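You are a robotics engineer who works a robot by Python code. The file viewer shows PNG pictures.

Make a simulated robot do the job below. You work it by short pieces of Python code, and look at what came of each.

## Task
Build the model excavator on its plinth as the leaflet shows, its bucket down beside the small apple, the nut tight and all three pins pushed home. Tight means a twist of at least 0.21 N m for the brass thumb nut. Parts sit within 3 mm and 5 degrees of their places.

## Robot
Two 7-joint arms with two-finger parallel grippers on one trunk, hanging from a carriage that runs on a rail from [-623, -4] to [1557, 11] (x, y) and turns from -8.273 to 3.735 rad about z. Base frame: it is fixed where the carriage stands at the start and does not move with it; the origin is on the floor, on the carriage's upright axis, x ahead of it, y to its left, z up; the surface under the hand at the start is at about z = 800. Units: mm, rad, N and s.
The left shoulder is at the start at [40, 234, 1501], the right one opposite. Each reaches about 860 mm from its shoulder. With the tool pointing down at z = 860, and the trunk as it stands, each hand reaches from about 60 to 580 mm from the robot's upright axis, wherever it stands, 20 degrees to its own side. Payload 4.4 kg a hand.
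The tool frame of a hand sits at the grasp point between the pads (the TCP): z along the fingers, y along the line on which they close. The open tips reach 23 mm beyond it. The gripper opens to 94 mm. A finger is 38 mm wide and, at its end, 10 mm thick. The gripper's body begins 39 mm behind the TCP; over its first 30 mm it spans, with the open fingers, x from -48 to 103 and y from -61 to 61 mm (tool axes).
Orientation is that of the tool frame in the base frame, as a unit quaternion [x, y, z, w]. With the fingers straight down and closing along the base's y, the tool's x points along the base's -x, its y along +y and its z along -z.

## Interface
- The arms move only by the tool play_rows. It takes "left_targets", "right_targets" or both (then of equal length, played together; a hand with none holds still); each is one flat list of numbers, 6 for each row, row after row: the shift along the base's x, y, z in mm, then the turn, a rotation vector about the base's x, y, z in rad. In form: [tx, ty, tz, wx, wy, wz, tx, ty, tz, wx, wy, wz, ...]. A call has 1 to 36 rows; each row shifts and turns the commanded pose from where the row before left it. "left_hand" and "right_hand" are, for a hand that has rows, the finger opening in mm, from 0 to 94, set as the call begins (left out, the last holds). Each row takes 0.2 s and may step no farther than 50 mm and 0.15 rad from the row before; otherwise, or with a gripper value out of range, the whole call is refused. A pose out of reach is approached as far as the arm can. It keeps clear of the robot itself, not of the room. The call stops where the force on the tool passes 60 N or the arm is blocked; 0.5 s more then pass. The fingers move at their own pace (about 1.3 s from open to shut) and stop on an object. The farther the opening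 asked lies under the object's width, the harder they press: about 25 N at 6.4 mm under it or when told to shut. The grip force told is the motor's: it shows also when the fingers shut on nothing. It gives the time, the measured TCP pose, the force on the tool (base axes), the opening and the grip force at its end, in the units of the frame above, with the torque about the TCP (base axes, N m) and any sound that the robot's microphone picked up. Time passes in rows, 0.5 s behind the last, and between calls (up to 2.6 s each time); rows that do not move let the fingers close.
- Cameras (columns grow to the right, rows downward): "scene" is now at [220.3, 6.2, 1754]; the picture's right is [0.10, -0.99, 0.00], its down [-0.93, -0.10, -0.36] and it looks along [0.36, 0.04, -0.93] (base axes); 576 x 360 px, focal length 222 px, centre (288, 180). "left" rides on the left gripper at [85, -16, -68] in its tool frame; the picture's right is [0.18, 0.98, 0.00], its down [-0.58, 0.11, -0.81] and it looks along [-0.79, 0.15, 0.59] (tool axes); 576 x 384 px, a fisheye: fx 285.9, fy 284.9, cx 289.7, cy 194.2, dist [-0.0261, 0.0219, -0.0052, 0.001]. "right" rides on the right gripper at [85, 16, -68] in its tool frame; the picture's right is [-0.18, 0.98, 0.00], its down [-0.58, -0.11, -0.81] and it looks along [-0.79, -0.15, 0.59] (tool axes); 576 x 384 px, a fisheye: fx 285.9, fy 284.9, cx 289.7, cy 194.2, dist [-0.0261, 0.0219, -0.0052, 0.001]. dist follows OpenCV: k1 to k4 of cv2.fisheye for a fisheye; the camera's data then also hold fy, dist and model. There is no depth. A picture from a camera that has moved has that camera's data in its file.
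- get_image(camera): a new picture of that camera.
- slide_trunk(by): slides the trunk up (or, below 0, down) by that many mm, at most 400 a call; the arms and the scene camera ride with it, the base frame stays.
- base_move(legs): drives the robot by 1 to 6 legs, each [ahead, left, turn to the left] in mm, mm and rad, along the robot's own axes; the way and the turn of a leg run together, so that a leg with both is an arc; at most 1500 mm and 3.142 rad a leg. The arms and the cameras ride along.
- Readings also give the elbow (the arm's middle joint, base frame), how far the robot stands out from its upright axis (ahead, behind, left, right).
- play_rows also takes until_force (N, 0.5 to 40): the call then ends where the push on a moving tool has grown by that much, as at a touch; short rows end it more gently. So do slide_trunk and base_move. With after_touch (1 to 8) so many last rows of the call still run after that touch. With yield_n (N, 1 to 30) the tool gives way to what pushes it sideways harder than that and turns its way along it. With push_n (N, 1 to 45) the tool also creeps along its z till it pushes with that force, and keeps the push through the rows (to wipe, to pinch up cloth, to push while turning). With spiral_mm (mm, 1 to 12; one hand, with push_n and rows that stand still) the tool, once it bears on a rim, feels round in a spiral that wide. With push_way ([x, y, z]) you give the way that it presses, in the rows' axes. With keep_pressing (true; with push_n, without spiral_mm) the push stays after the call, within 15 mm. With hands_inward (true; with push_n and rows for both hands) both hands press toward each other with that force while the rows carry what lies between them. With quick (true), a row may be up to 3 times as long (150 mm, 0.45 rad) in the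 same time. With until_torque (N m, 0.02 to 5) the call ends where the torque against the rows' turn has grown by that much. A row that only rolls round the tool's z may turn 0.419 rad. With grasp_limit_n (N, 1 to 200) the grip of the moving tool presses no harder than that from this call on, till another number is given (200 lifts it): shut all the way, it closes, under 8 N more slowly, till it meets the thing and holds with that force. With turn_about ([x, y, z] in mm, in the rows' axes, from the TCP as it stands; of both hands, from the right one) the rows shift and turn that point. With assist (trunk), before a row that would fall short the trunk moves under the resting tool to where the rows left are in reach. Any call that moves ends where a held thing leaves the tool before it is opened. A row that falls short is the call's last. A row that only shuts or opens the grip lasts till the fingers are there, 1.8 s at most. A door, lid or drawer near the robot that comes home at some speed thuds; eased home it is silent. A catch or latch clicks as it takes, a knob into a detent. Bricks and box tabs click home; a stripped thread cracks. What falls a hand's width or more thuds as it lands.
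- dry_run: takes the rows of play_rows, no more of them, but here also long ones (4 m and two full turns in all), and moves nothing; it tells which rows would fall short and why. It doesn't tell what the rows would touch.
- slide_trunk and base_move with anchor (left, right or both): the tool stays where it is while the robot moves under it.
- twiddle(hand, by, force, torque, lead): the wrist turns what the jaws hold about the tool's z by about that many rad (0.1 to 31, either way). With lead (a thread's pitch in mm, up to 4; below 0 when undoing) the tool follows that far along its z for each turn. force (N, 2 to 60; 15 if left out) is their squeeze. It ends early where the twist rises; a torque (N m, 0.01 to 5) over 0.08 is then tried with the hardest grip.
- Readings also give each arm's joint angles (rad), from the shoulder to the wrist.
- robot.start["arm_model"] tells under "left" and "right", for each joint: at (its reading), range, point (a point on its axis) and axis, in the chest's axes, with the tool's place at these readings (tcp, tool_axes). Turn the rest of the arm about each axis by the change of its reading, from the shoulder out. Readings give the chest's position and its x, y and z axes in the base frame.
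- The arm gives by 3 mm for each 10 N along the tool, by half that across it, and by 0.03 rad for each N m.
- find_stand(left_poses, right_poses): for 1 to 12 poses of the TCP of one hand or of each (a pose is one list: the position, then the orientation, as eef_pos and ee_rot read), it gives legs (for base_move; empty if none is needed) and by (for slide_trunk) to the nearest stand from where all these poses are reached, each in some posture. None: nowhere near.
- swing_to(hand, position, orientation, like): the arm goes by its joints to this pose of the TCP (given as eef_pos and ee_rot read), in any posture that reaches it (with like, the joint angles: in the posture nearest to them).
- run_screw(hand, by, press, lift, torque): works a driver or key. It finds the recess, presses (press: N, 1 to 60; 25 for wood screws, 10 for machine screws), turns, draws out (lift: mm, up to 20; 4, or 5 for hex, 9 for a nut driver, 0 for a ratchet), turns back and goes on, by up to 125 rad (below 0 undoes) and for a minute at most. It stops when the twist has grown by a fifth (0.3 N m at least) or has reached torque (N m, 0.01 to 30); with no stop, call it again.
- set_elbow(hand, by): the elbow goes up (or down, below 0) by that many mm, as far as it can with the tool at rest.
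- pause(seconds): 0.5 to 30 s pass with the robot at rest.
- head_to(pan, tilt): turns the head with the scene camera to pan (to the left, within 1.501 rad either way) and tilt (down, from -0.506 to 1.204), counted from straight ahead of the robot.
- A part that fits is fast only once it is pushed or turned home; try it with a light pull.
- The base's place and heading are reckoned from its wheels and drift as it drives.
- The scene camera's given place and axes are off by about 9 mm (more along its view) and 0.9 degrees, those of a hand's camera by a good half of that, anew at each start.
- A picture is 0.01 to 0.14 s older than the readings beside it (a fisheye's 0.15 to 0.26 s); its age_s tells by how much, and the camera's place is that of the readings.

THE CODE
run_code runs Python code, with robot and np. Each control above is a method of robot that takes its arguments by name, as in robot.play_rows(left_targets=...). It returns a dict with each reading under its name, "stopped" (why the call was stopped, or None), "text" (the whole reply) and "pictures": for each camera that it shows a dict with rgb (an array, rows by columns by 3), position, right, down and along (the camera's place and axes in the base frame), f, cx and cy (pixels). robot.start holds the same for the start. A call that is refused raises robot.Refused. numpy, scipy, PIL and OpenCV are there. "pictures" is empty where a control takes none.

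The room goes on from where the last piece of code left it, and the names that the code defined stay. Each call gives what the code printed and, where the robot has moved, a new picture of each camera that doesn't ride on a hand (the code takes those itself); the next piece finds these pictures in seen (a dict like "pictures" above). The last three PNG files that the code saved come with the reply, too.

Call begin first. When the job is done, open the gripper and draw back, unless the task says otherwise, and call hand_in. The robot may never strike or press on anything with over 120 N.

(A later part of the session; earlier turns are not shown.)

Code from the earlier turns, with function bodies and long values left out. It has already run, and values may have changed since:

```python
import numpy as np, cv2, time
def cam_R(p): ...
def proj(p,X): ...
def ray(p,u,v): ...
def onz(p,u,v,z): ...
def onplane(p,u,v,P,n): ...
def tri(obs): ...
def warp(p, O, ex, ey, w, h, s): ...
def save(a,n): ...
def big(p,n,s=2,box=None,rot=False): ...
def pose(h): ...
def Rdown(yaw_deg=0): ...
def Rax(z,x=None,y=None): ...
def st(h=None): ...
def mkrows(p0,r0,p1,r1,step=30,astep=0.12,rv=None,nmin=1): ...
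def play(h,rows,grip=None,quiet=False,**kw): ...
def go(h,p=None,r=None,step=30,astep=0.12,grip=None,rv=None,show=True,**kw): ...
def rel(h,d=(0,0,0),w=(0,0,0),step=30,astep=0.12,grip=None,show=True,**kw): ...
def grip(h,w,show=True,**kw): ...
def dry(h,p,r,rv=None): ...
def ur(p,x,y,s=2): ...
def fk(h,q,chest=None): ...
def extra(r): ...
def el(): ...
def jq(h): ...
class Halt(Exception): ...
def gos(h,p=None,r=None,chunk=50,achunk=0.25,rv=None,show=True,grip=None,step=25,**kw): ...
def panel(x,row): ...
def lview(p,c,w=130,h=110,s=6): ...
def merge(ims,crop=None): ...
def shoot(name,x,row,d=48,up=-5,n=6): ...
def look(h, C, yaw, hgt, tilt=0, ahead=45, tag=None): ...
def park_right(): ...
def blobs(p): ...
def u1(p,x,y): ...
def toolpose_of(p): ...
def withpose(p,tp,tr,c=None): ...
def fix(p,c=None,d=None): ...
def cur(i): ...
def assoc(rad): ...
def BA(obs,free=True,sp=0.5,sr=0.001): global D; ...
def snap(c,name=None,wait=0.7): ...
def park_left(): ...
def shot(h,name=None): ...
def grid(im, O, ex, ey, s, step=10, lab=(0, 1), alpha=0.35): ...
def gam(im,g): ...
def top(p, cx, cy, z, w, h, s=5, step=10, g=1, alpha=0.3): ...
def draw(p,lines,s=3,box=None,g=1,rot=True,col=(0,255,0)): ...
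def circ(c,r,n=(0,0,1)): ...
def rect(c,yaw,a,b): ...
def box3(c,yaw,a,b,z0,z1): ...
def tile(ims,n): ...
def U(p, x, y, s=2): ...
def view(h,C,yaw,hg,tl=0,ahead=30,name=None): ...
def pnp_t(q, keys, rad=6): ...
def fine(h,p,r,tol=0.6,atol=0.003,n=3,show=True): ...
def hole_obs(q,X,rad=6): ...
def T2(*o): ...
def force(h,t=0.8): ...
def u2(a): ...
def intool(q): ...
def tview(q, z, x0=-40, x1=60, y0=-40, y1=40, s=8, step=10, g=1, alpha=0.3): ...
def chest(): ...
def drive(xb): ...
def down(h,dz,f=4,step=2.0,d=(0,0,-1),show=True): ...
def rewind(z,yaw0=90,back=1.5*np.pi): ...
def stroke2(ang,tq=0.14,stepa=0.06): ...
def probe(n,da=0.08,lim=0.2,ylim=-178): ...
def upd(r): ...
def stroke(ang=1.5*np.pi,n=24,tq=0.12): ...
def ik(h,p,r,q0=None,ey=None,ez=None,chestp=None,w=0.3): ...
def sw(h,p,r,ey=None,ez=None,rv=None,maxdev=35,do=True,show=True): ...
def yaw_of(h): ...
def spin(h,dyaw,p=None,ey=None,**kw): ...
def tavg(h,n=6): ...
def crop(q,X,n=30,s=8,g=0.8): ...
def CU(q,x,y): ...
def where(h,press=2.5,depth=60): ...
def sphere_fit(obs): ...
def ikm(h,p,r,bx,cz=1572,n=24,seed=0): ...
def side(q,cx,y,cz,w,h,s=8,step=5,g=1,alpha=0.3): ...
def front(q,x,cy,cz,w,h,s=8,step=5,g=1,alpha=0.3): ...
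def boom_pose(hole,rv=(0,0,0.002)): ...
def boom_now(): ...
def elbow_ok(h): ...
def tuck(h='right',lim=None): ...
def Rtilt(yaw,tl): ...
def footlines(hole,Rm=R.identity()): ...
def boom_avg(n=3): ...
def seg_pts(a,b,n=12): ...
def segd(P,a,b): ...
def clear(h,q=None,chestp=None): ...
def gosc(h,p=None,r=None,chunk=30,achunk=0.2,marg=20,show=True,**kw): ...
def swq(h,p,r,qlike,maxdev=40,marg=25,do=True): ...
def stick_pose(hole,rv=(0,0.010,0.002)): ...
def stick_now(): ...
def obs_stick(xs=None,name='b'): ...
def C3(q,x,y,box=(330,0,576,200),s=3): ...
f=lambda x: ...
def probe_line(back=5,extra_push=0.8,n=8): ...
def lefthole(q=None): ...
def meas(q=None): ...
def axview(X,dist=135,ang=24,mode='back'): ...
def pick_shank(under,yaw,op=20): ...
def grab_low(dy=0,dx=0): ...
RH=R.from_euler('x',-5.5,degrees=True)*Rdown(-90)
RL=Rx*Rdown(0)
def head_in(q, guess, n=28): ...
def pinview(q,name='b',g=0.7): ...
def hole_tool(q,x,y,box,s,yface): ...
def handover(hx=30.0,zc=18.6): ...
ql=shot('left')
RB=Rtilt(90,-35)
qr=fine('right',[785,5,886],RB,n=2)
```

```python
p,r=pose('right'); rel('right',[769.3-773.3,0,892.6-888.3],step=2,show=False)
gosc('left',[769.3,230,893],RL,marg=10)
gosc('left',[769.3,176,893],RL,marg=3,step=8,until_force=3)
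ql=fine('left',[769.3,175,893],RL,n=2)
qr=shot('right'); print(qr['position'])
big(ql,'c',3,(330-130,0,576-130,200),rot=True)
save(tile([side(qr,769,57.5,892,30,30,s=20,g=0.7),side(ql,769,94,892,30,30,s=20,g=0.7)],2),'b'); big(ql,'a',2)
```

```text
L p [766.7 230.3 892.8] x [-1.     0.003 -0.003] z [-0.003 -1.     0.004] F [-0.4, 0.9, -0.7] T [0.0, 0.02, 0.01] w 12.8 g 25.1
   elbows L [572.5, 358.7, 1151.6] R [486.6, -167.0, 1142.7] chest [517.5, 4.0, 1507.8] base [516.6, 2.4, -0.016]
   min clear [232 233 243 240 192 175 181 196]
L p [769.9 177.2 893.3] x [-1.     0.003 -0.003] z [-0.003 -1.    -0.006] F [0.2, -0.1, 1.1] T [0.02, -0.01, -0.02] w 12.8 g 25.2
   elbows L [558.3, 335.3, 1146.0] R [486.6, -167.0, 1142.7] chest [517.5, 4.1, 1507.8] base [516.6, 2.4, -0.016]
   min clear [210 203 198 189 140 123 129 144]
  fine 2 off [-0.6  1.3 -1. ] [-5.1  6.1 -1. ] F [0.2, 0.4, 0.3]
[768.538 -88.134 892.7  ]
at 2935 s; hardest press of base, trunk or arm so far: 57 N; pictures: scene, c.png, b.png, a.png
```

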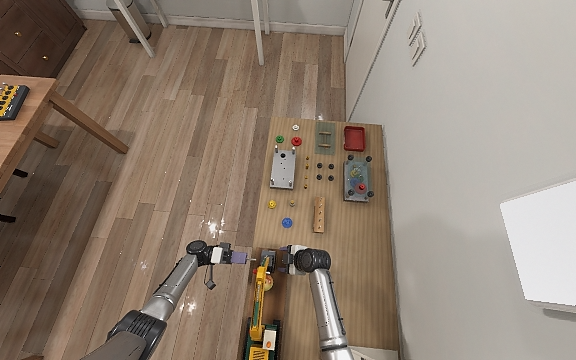

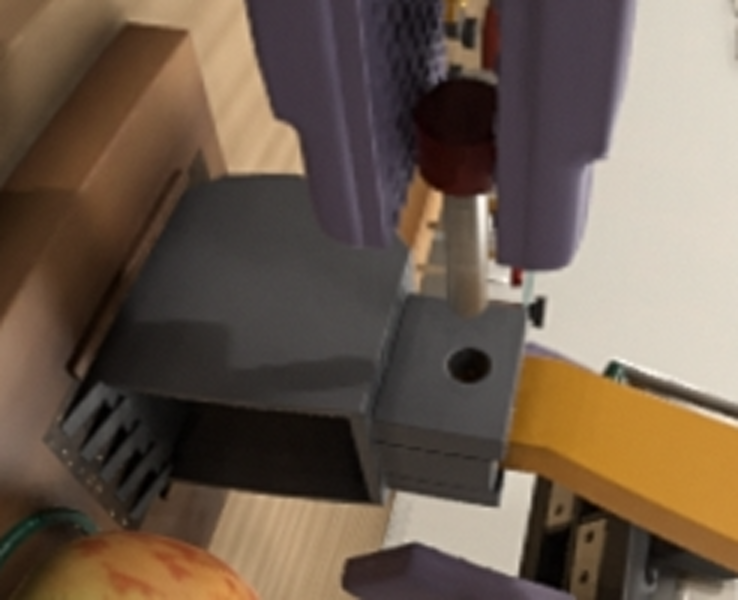

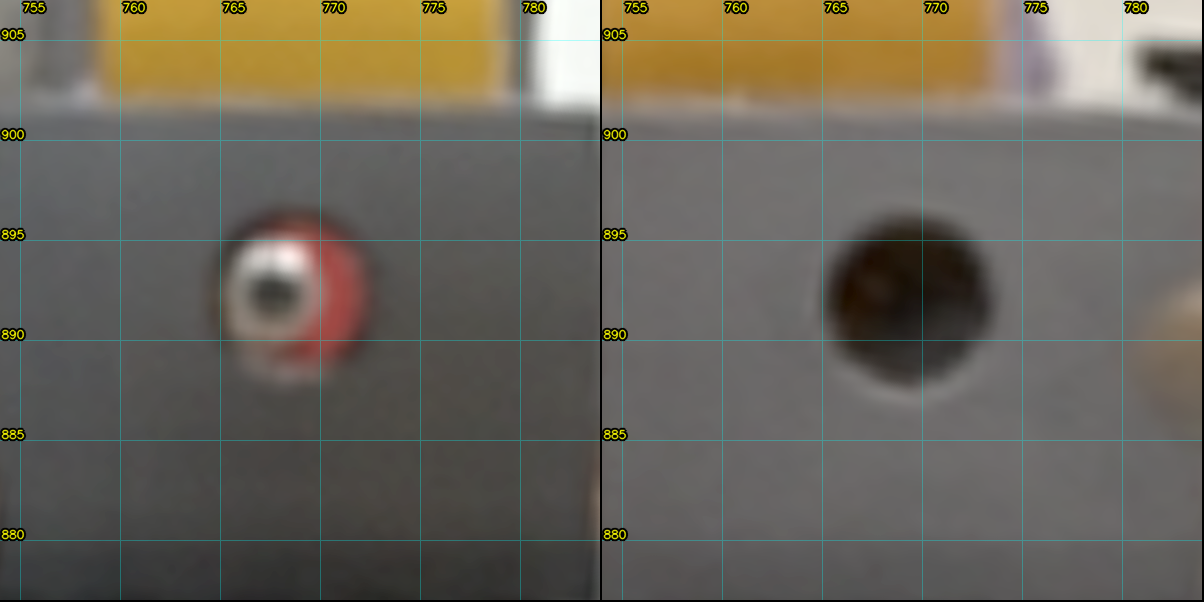

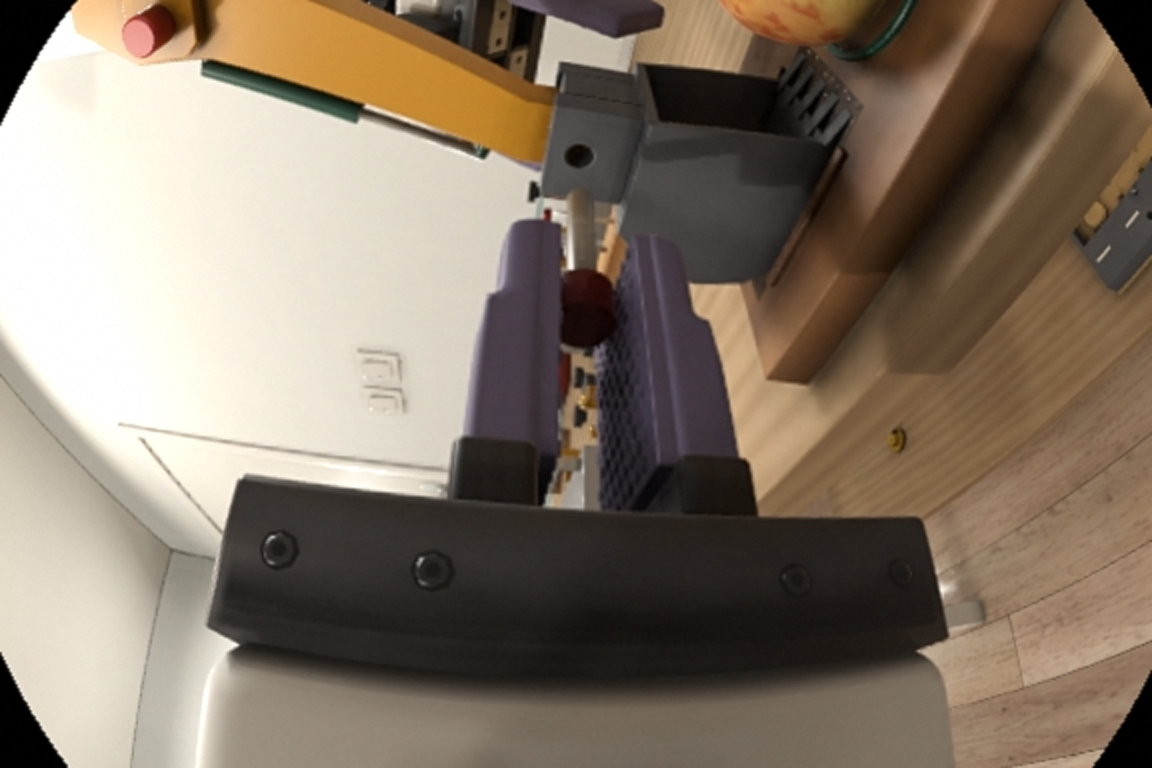

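```python
def sight(name='b'):
    ql=shot('left'); qr=shot('right')
    print('L',ql['tp'].round(1),'cam',qr['position'].round(1))
    a=side(qr,769,57.5,892,24,24,s=22,g=0.7,step=2,alpha=0.15)
    t=intool(ql); b=grid(gam(warp(t,[0,12,20],[0,0,1],[0,-1,0],66,24,14),0.6),(20,12),1,-1,14,5,alpha=0.2)
    save(a,'a'); save(b,name); return ql,qr
rel('left',[1.3,-14,0],step=2,until_force=3,show=False)
ql,qr=sight()
```

```text
L [770.  159.8 891.6] cam [768.5 -88.1 892.7]
at 2939 s; hardest press of base, trunk or arm so far: 57 N; pictures: scene, a.png, b.png
```

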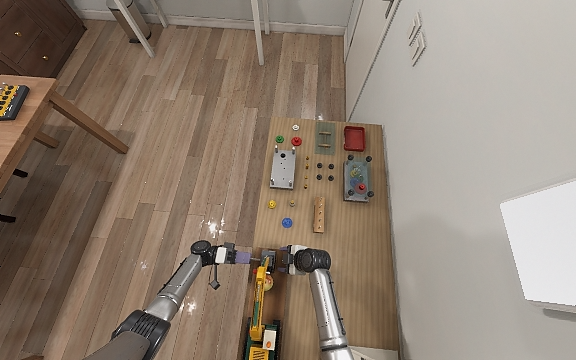

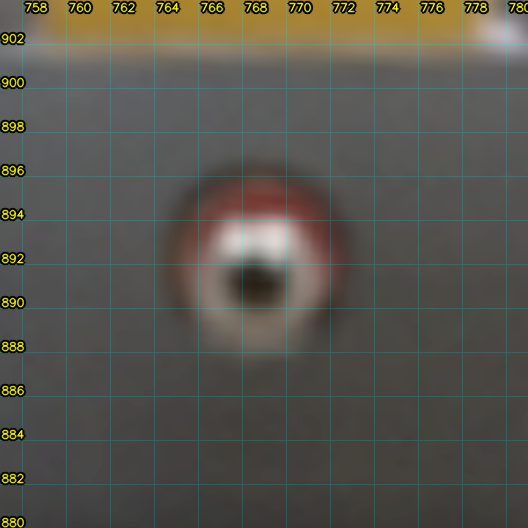

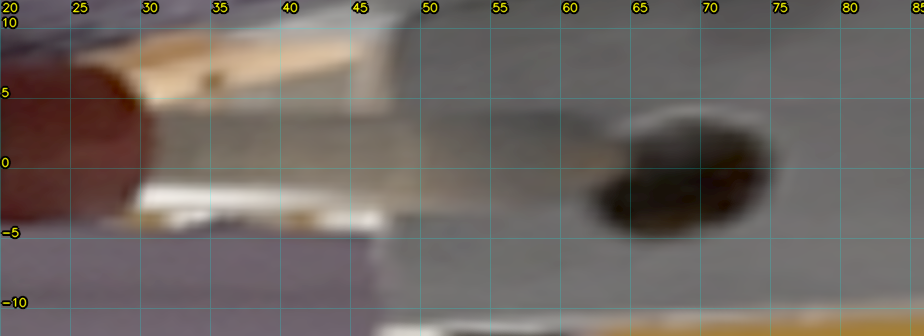

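```python
rel('left',[0,-1.5,1.4],step=1,until_force=2,show=False)
ql,qr=sight()
```

```text
L [771.6 158.5 891.4] cam [768.5 -88.1 892.7]
at 2941 s; hardest press of base, trunk or arm so far: 57 N; pictures: scene, a.png, b.png
```

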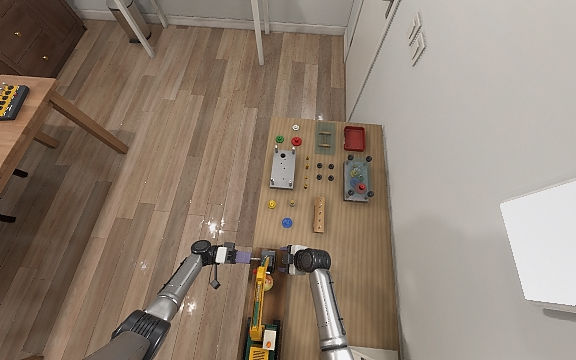

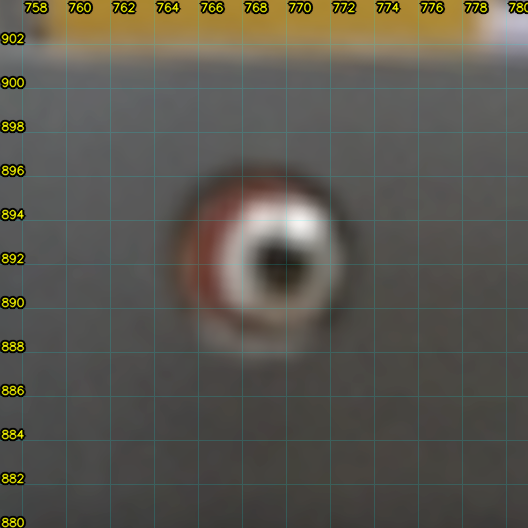

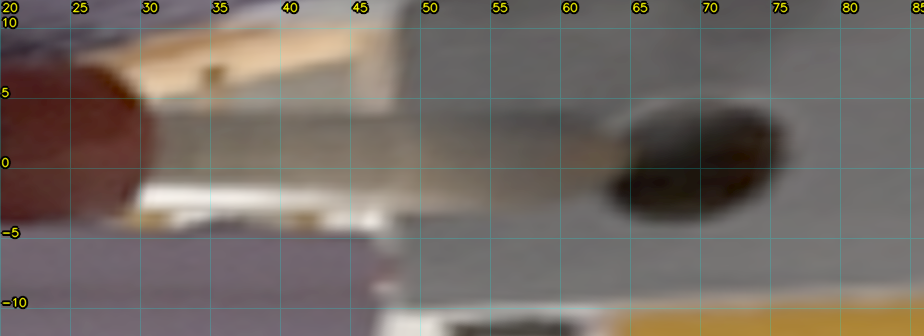

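```python
rel('left',[-1.0,-1,0.5],step=1,until_force=2,show=False)
rel('left',[0,-6,0],step=1,until_force=2,show=False)
ql,qr=sight(); print(force('left'))
```

```text
L [769.9 152.2 893.7] cam [768.5 -88.1 892.7]
(array([ 0.3,  1.5, -0.4]), array([-0.01, -0.03, -0.01]))
at 2946 s; hardest press of base, trunk or arm so far: 57 N; pictures: scene, a.png, b.png
```

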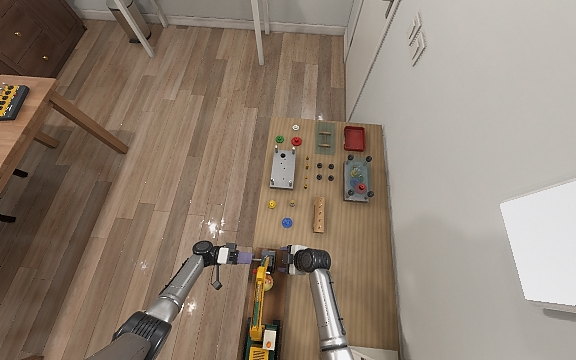

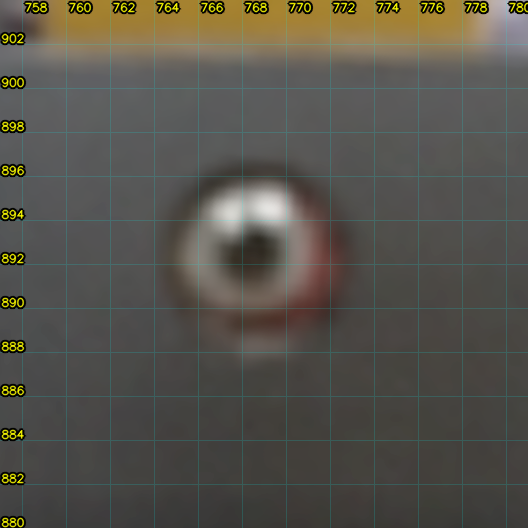

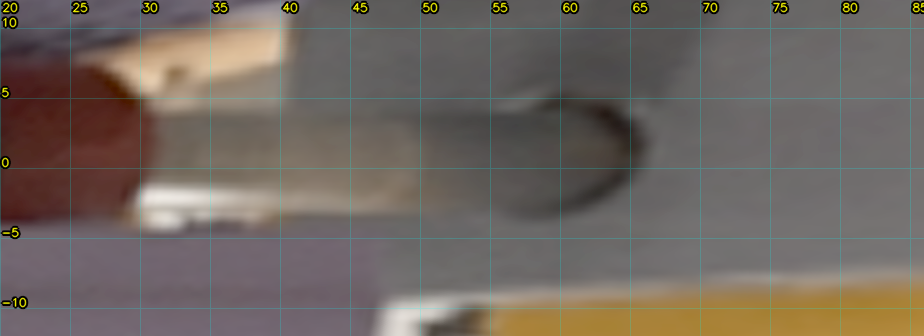

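```python
qr0=qr; ql0=ql
rel('left',[0.2,-12,-0.2],step=1,until_force=2,show=False)
ql,qr=sight(); print(force('left'))
save(tile([side(x,769,57.5,865,90,90,s=6,g=0.6,step=10) for x in (qr0,qr)],2),'c')
```

```text
L [769.8 140.6 893.2] cam [768.6 -88.  892.7]
(array([ 0.7,  0. , -0.8]), array([ 0.01, -0.02,  0.03]))
at 2951 s; hardest press of base, trunk or arm so far: 57 N; pictures: scene, a.png, b.png, c.png
```

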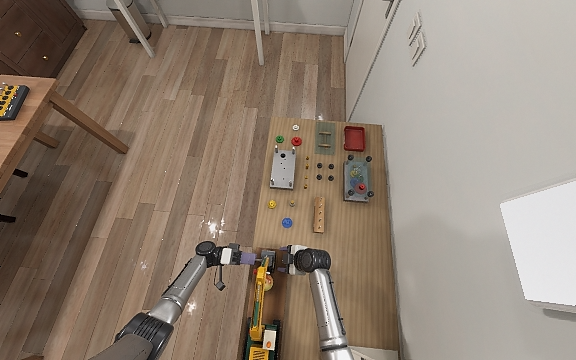

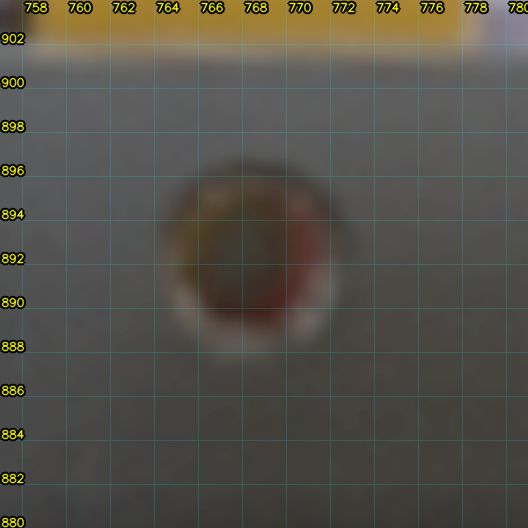

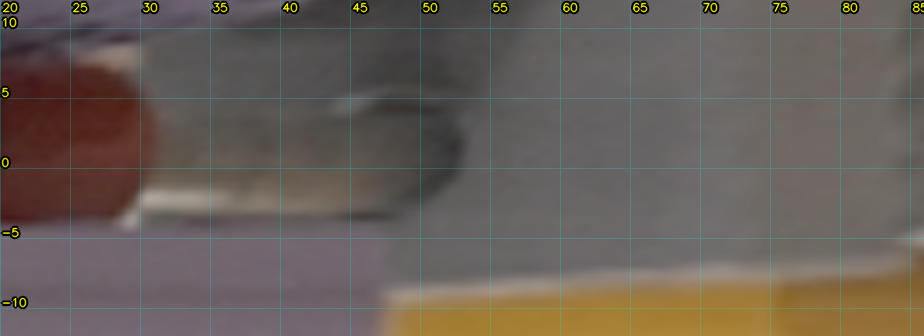

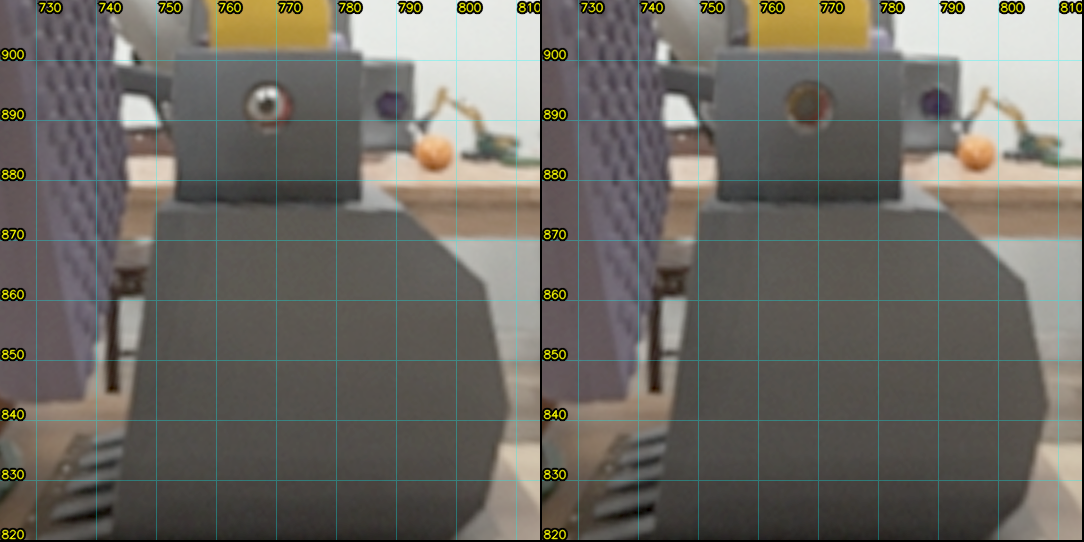

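```python
rel('left',[0.5,-12,-0.4],step=1,until_force=2,show=False)
ql,qr=sight(); print(force('left'))
save(tile([side(x,769,57.5,865,90,90,s=6,g=0.6,step=10) for x in (qr0,qr)],2),'c')
```

```text
L [769.1 128.4 892.3] cam [768.5 -88.  892.7]
(array([-0.2,  0.5, -1. ]), array([0.  , 0.02, 0.  ]))
at 2956 s; hardest press of base, trunk or arm so far: 57 N; pictures: scene, a.png, b.png, c.png
```

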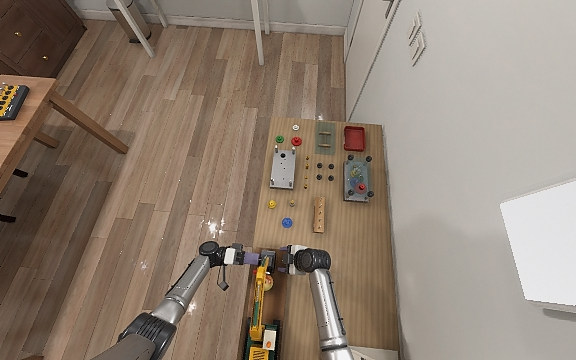

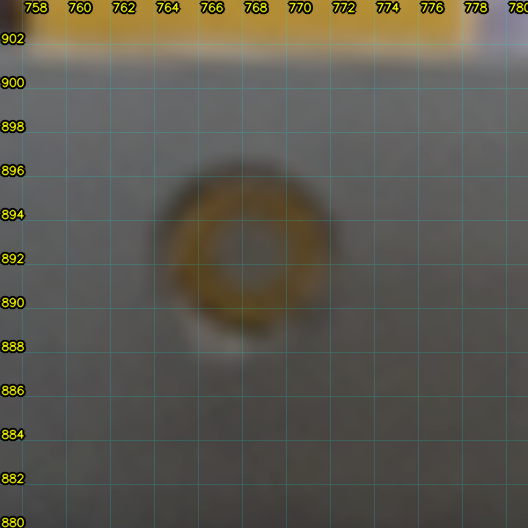

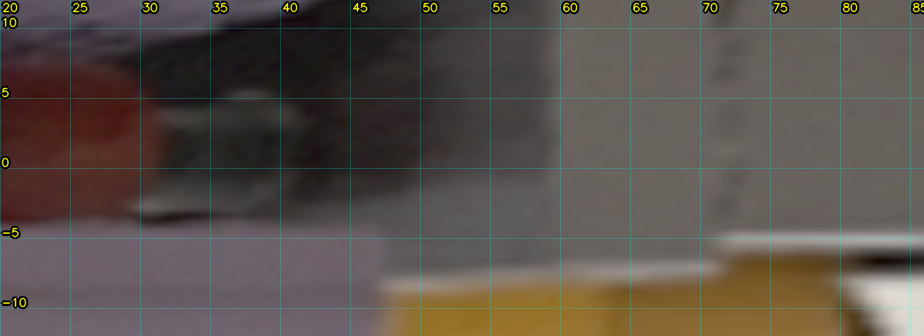

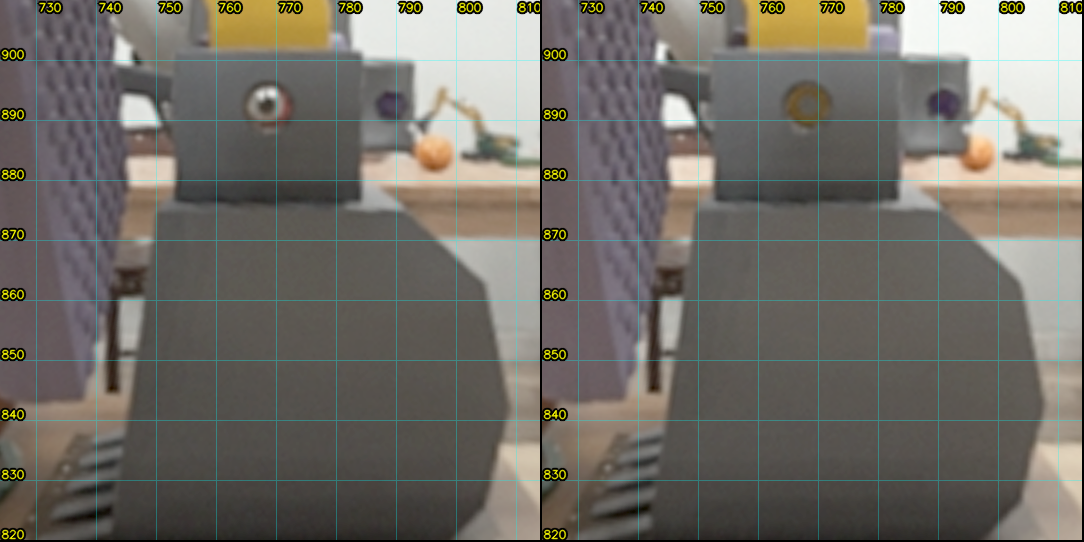

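```python
big(ql,'c',3,(330-130,0,576-130,200),rot=True)
qlp=ql
rel('left',[0.8,-6,0.3],step=1,until_force=2,show=False)
ql,qr=sight(); print(force('left'))
big(qlp,'c',3,(200,40,446,200),rot=True)
from PIL import Image
i1=np.array(Image.open('c.png'))[...,:3] if __import__('os').path.exists('c.png') else None
big(ql,'c',3,(200,40,446,200),rot=True)
i2=np.array(Image.open('c.png'))[...,:3]
save(tile([gam(i1,0.6),gam(i2,0.6)],2),'c')
```

```text
L [770.1 120.6 893.4] cam [768.5 -88.1 892.6]
(array([-0.3,  0.5, -0.5]), array([0.05, 0.  , 0.02]))
at 2960 s; hardest press of base, trunk or arm so far: 57 N; pictures: scene, a.png, b.png, c.png
```

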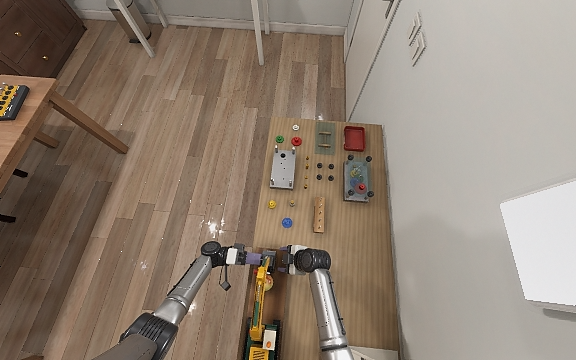

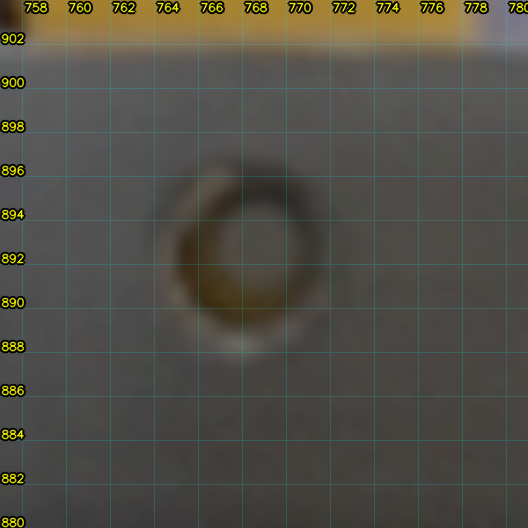

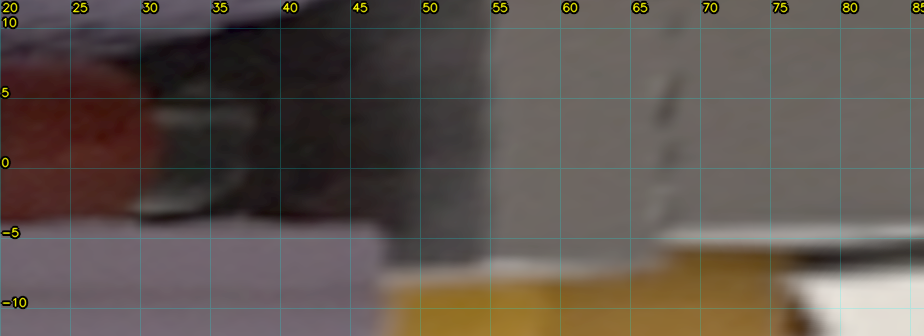

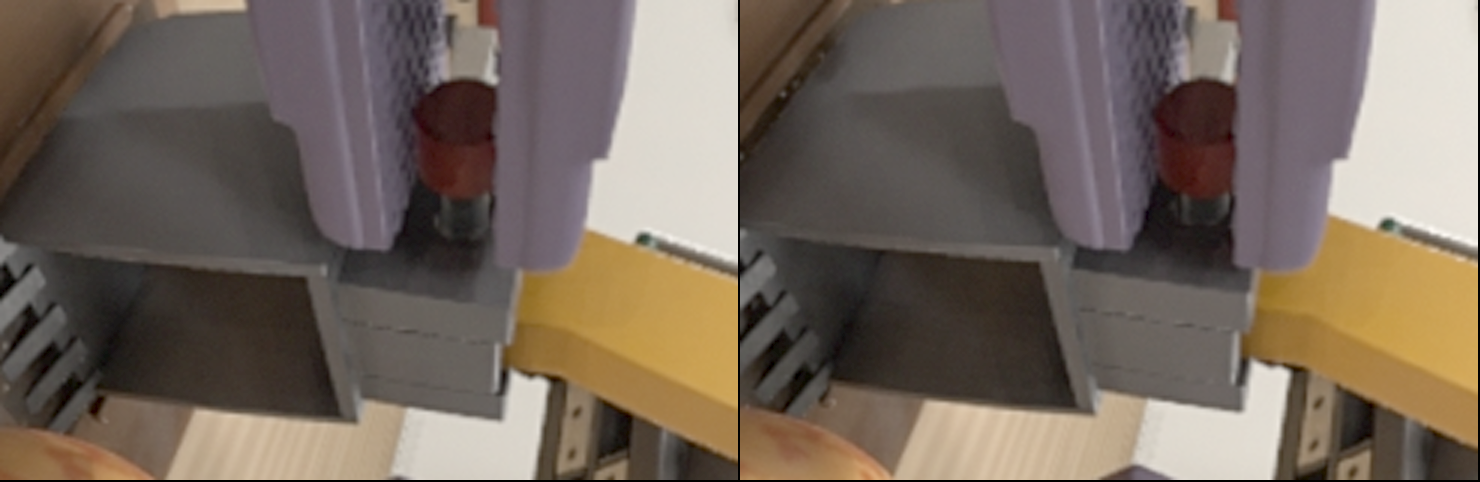

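```python
rel('left',[0,5,0],step=1,until_force=2,show=False)
qa=shot('left')
grip('left',18); print(force('left'))
rel('left',[0,16,0],step=2,until_force=2,show=False)
rel('left',[0,14,0],step=5,show=False)
ql=shot('left'); qr=shot('right')
save(tile([gam(np.array(Image.fromarray(x['rgb'][0:200,200:446][::-1,::-1]).resize((738,600),Image.BICUBIC)),0.6) for x in (qa,ql)],2),'c')
save(tile([side(x,769,57.5,865,90,90,s=6,g=0.6,step=10) for x in (qr0,qr)],2),'b'); st('left')
```

```text
L p [769.4 126.7 892.8] x [-1.     0.001 -0.004] z [-0.001 -1.     0.003] F [-0.6, 0.9, -0.6] T [0.0, 0.02, 0.0] w 17.7 g 0.0
(array([ 0.8, -0.6,  0.3]), array([ 0.  , -0.05,  0.03]))
L p [769.5 158.1 892.5] x [-1.     0.001 -0.004] z [-0.001 -1.     0.003] F [1.1, 0.4, 0.4] T [-0.04, 0.03, 0.0] w 17.7 g 0.2
at 2968 s; hardest press of base, trunk or arm so far: 57 N; pictures: scene, c.png, b.png
```

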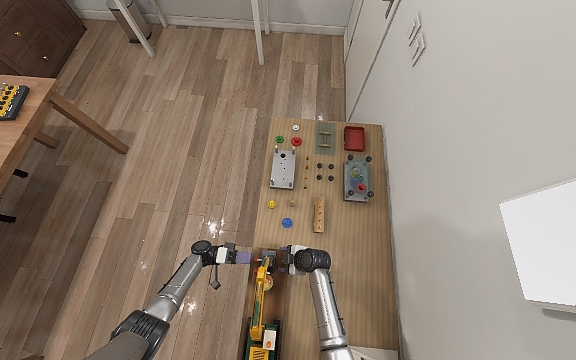

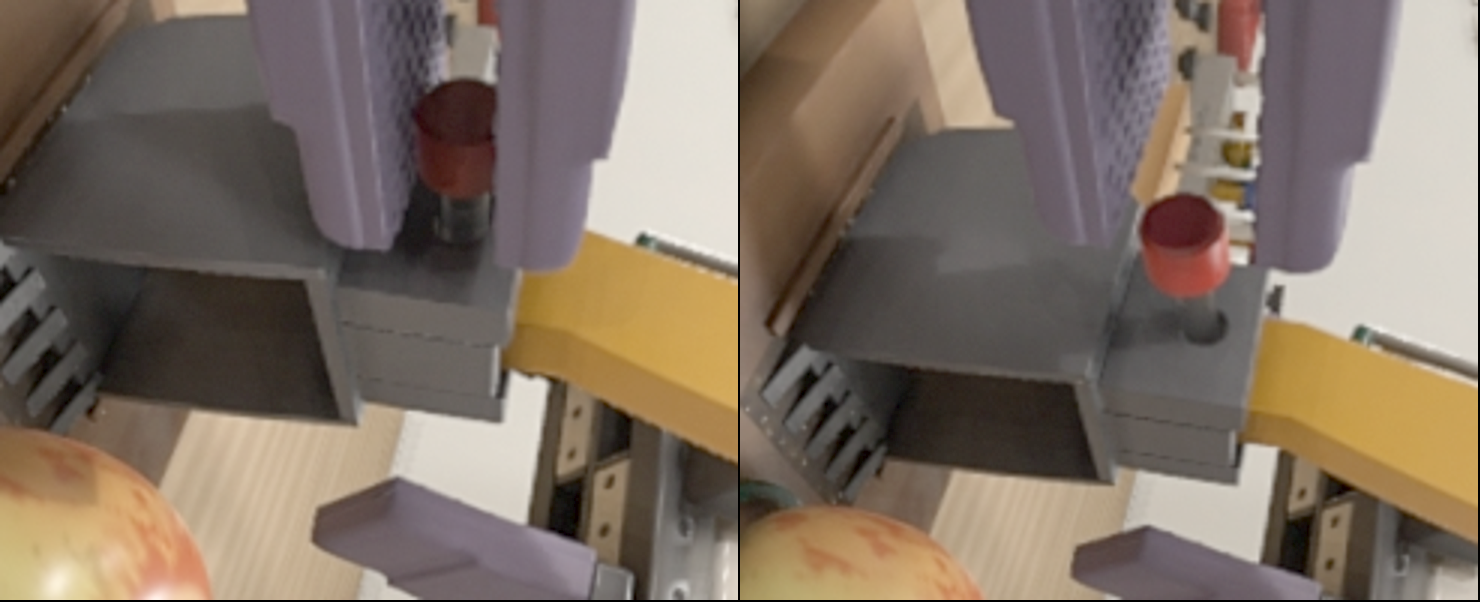

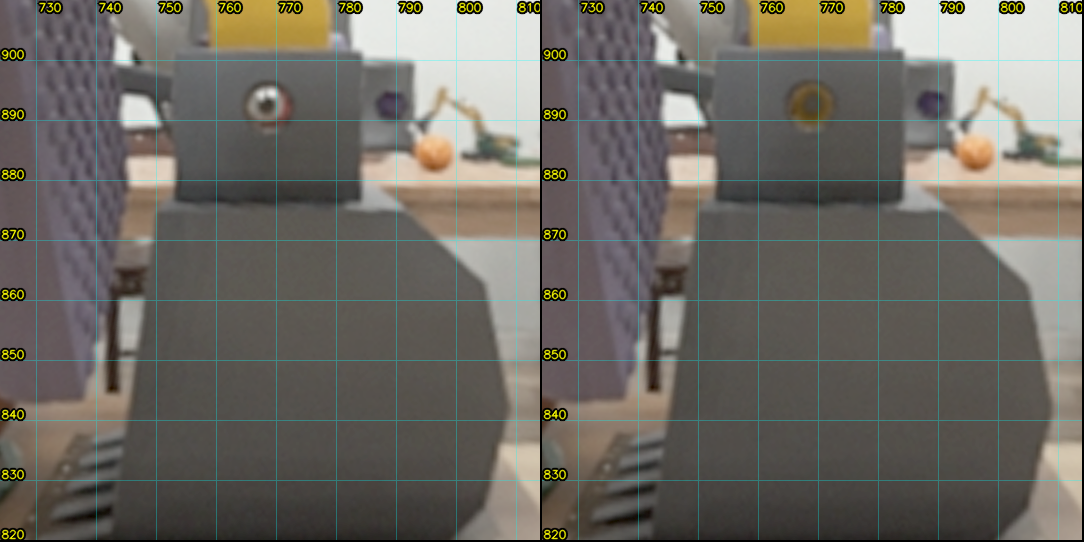

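```python
grip('left',0,grasp_limit_n=10)
qb=shot('left')
rel('left',[0,-14,0],step=3,until_force=2,show=False)
qc=shot('left')
rel('left',[0,-10,0],step=1,until_force=2,show=False)
ql=shot('left'); qr=shot('right')
def C(x,g=0.6): return gam(np.array(Image.fromarray(x['rgb'][0:200,200:446][::-1,::-1]).resize((738,600),Image.BICUBIC)),g)
save(tile([C(x) for x in (qc,ql)],2),'c')
save(tile([side(x,769,57.5,865,90,90,s=6,g=0.6,step=10) for x in (qr0,qr)],2),'b'); st('left')
```

```text
L p [769.5 158.1 892.5] x [-1.     0.001 -0.004] z [-0.001 -1.     0.003] F [-0.5, -1.3, -0.4] T [-0.01, 0.0, -0.02] w 0.0 g 17.1
  > stopped in row 8 (left hand): the force on the tool changed by as much as was asked; the commanded pose now lies on the row's line, as far along as the tool got | stopped in row 8 (left hand): the force on the tool changed by as much as was asked; the commanded pose now lies on the row's line, as far along as the tool got
L p [771.2 138.3 892.7] x [-1.     0.001 -0.004] z [-0.001 -1.     0.003] F [-0.3, 0.2, -0.4] T [-0.01, -0.04, -0.02] w 0.0 g 16.3
at 2976 s; hardest press of base, trunk or arm so far: 57 N; pictures: scene, c.png, b.png
```

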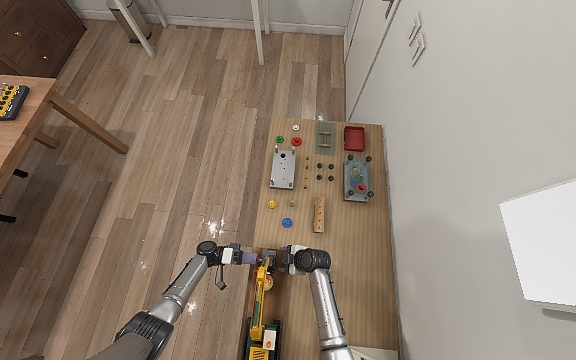

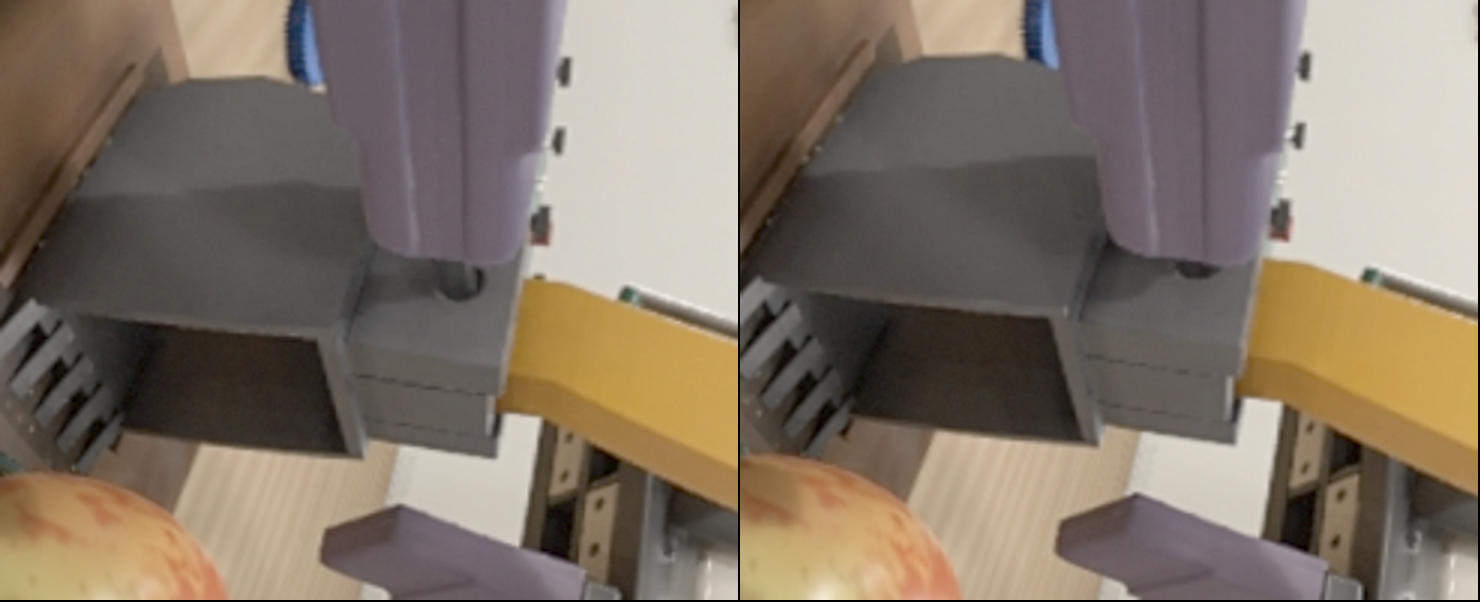

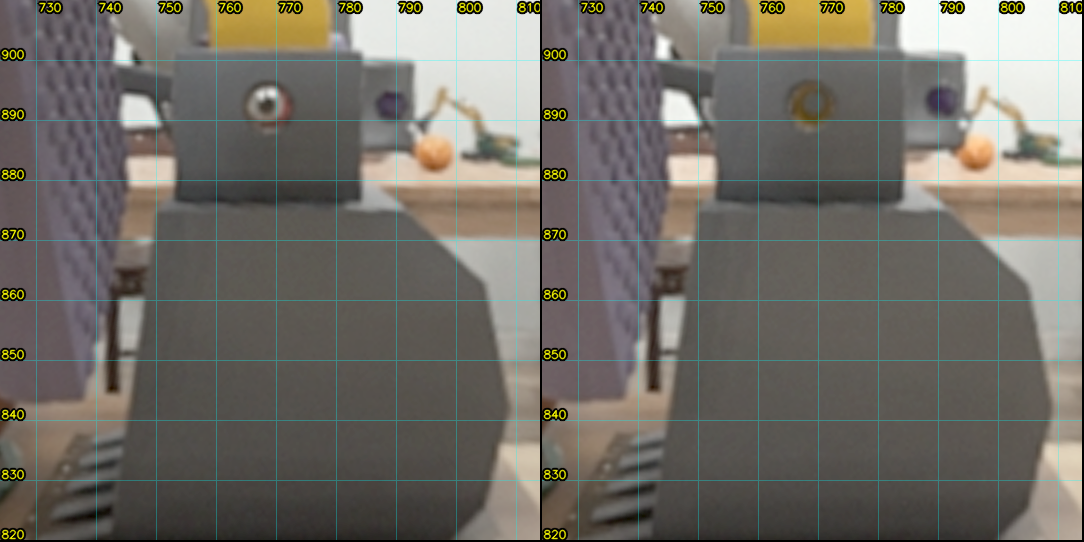

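```python
qc=ql; qrc=qr
rel('left',[-1,-8,-0.5],step=1,until_force=3,show=False)
ql=shot('left'); qr=shot('right')
save(tile([C(x) for x in (qc,ql)],2),'c')
save(tile([side(x,769,57.5,865,90,90,s=6,g=0.6,step=10) for x in (qrc,qr)],2),'b'); st('left')
```

```text
L p [768.9 129.7 891.5] x [-1.     0.001 -0.004] z [-0.001 -1.     0.003] F [0.6, 0.6, -0.2] T [0.05, 0.02, 0.01] w 0.0 g 17.0
at 2979 s; hardest press of base, trunk or arm so far: 57 N; pictures: scene, c.png, b.png
```

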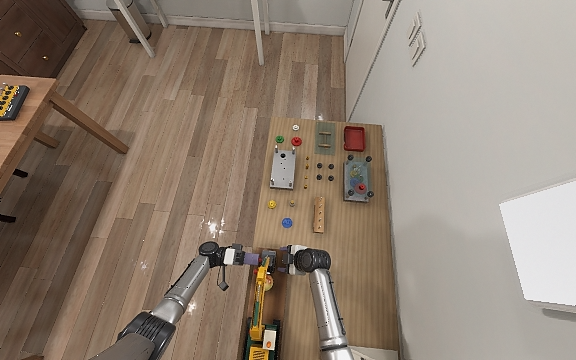

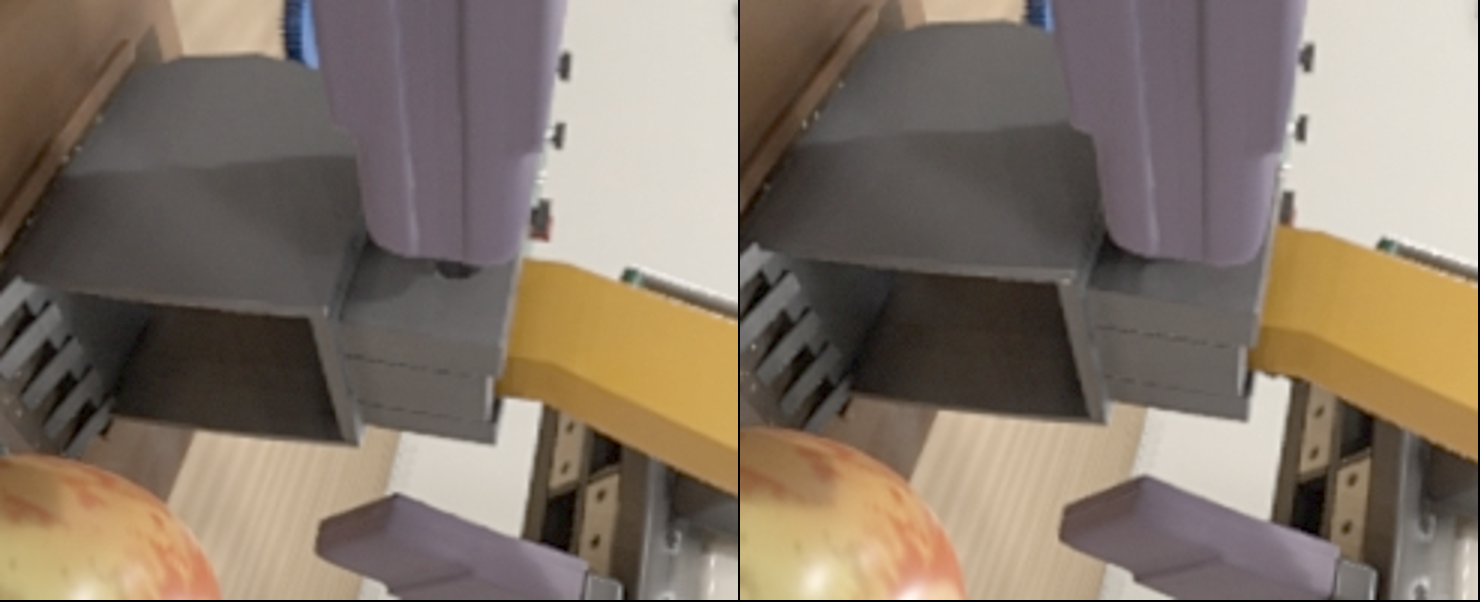

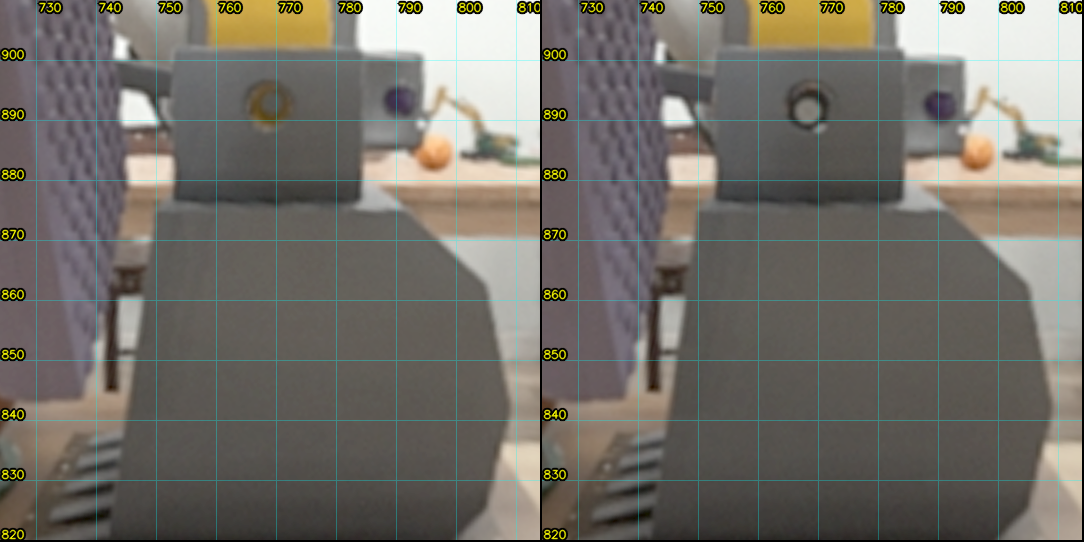

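```python
go('right',[769,10,900],RB,step=6,grip=14,until_force=4,show=False)
qr=fine('right',[769,18,900],RB,n=2)
ql=shot('left')
big(qr,'a',2); save(C(ql),'c')
save(side(qr,769,56,885,60,60,s=12,g=0.6,step=5),'b')
```

```text
fine 2 off [ 0.5  0.1 -0.4] [-3.2  5.1 -2. ] F [0.5, -0.7, -0.4]
at 2984 s; hardest press of base, trunk or arm so far: 57 N; pictures: scene, a.png, c.png, b.png
```

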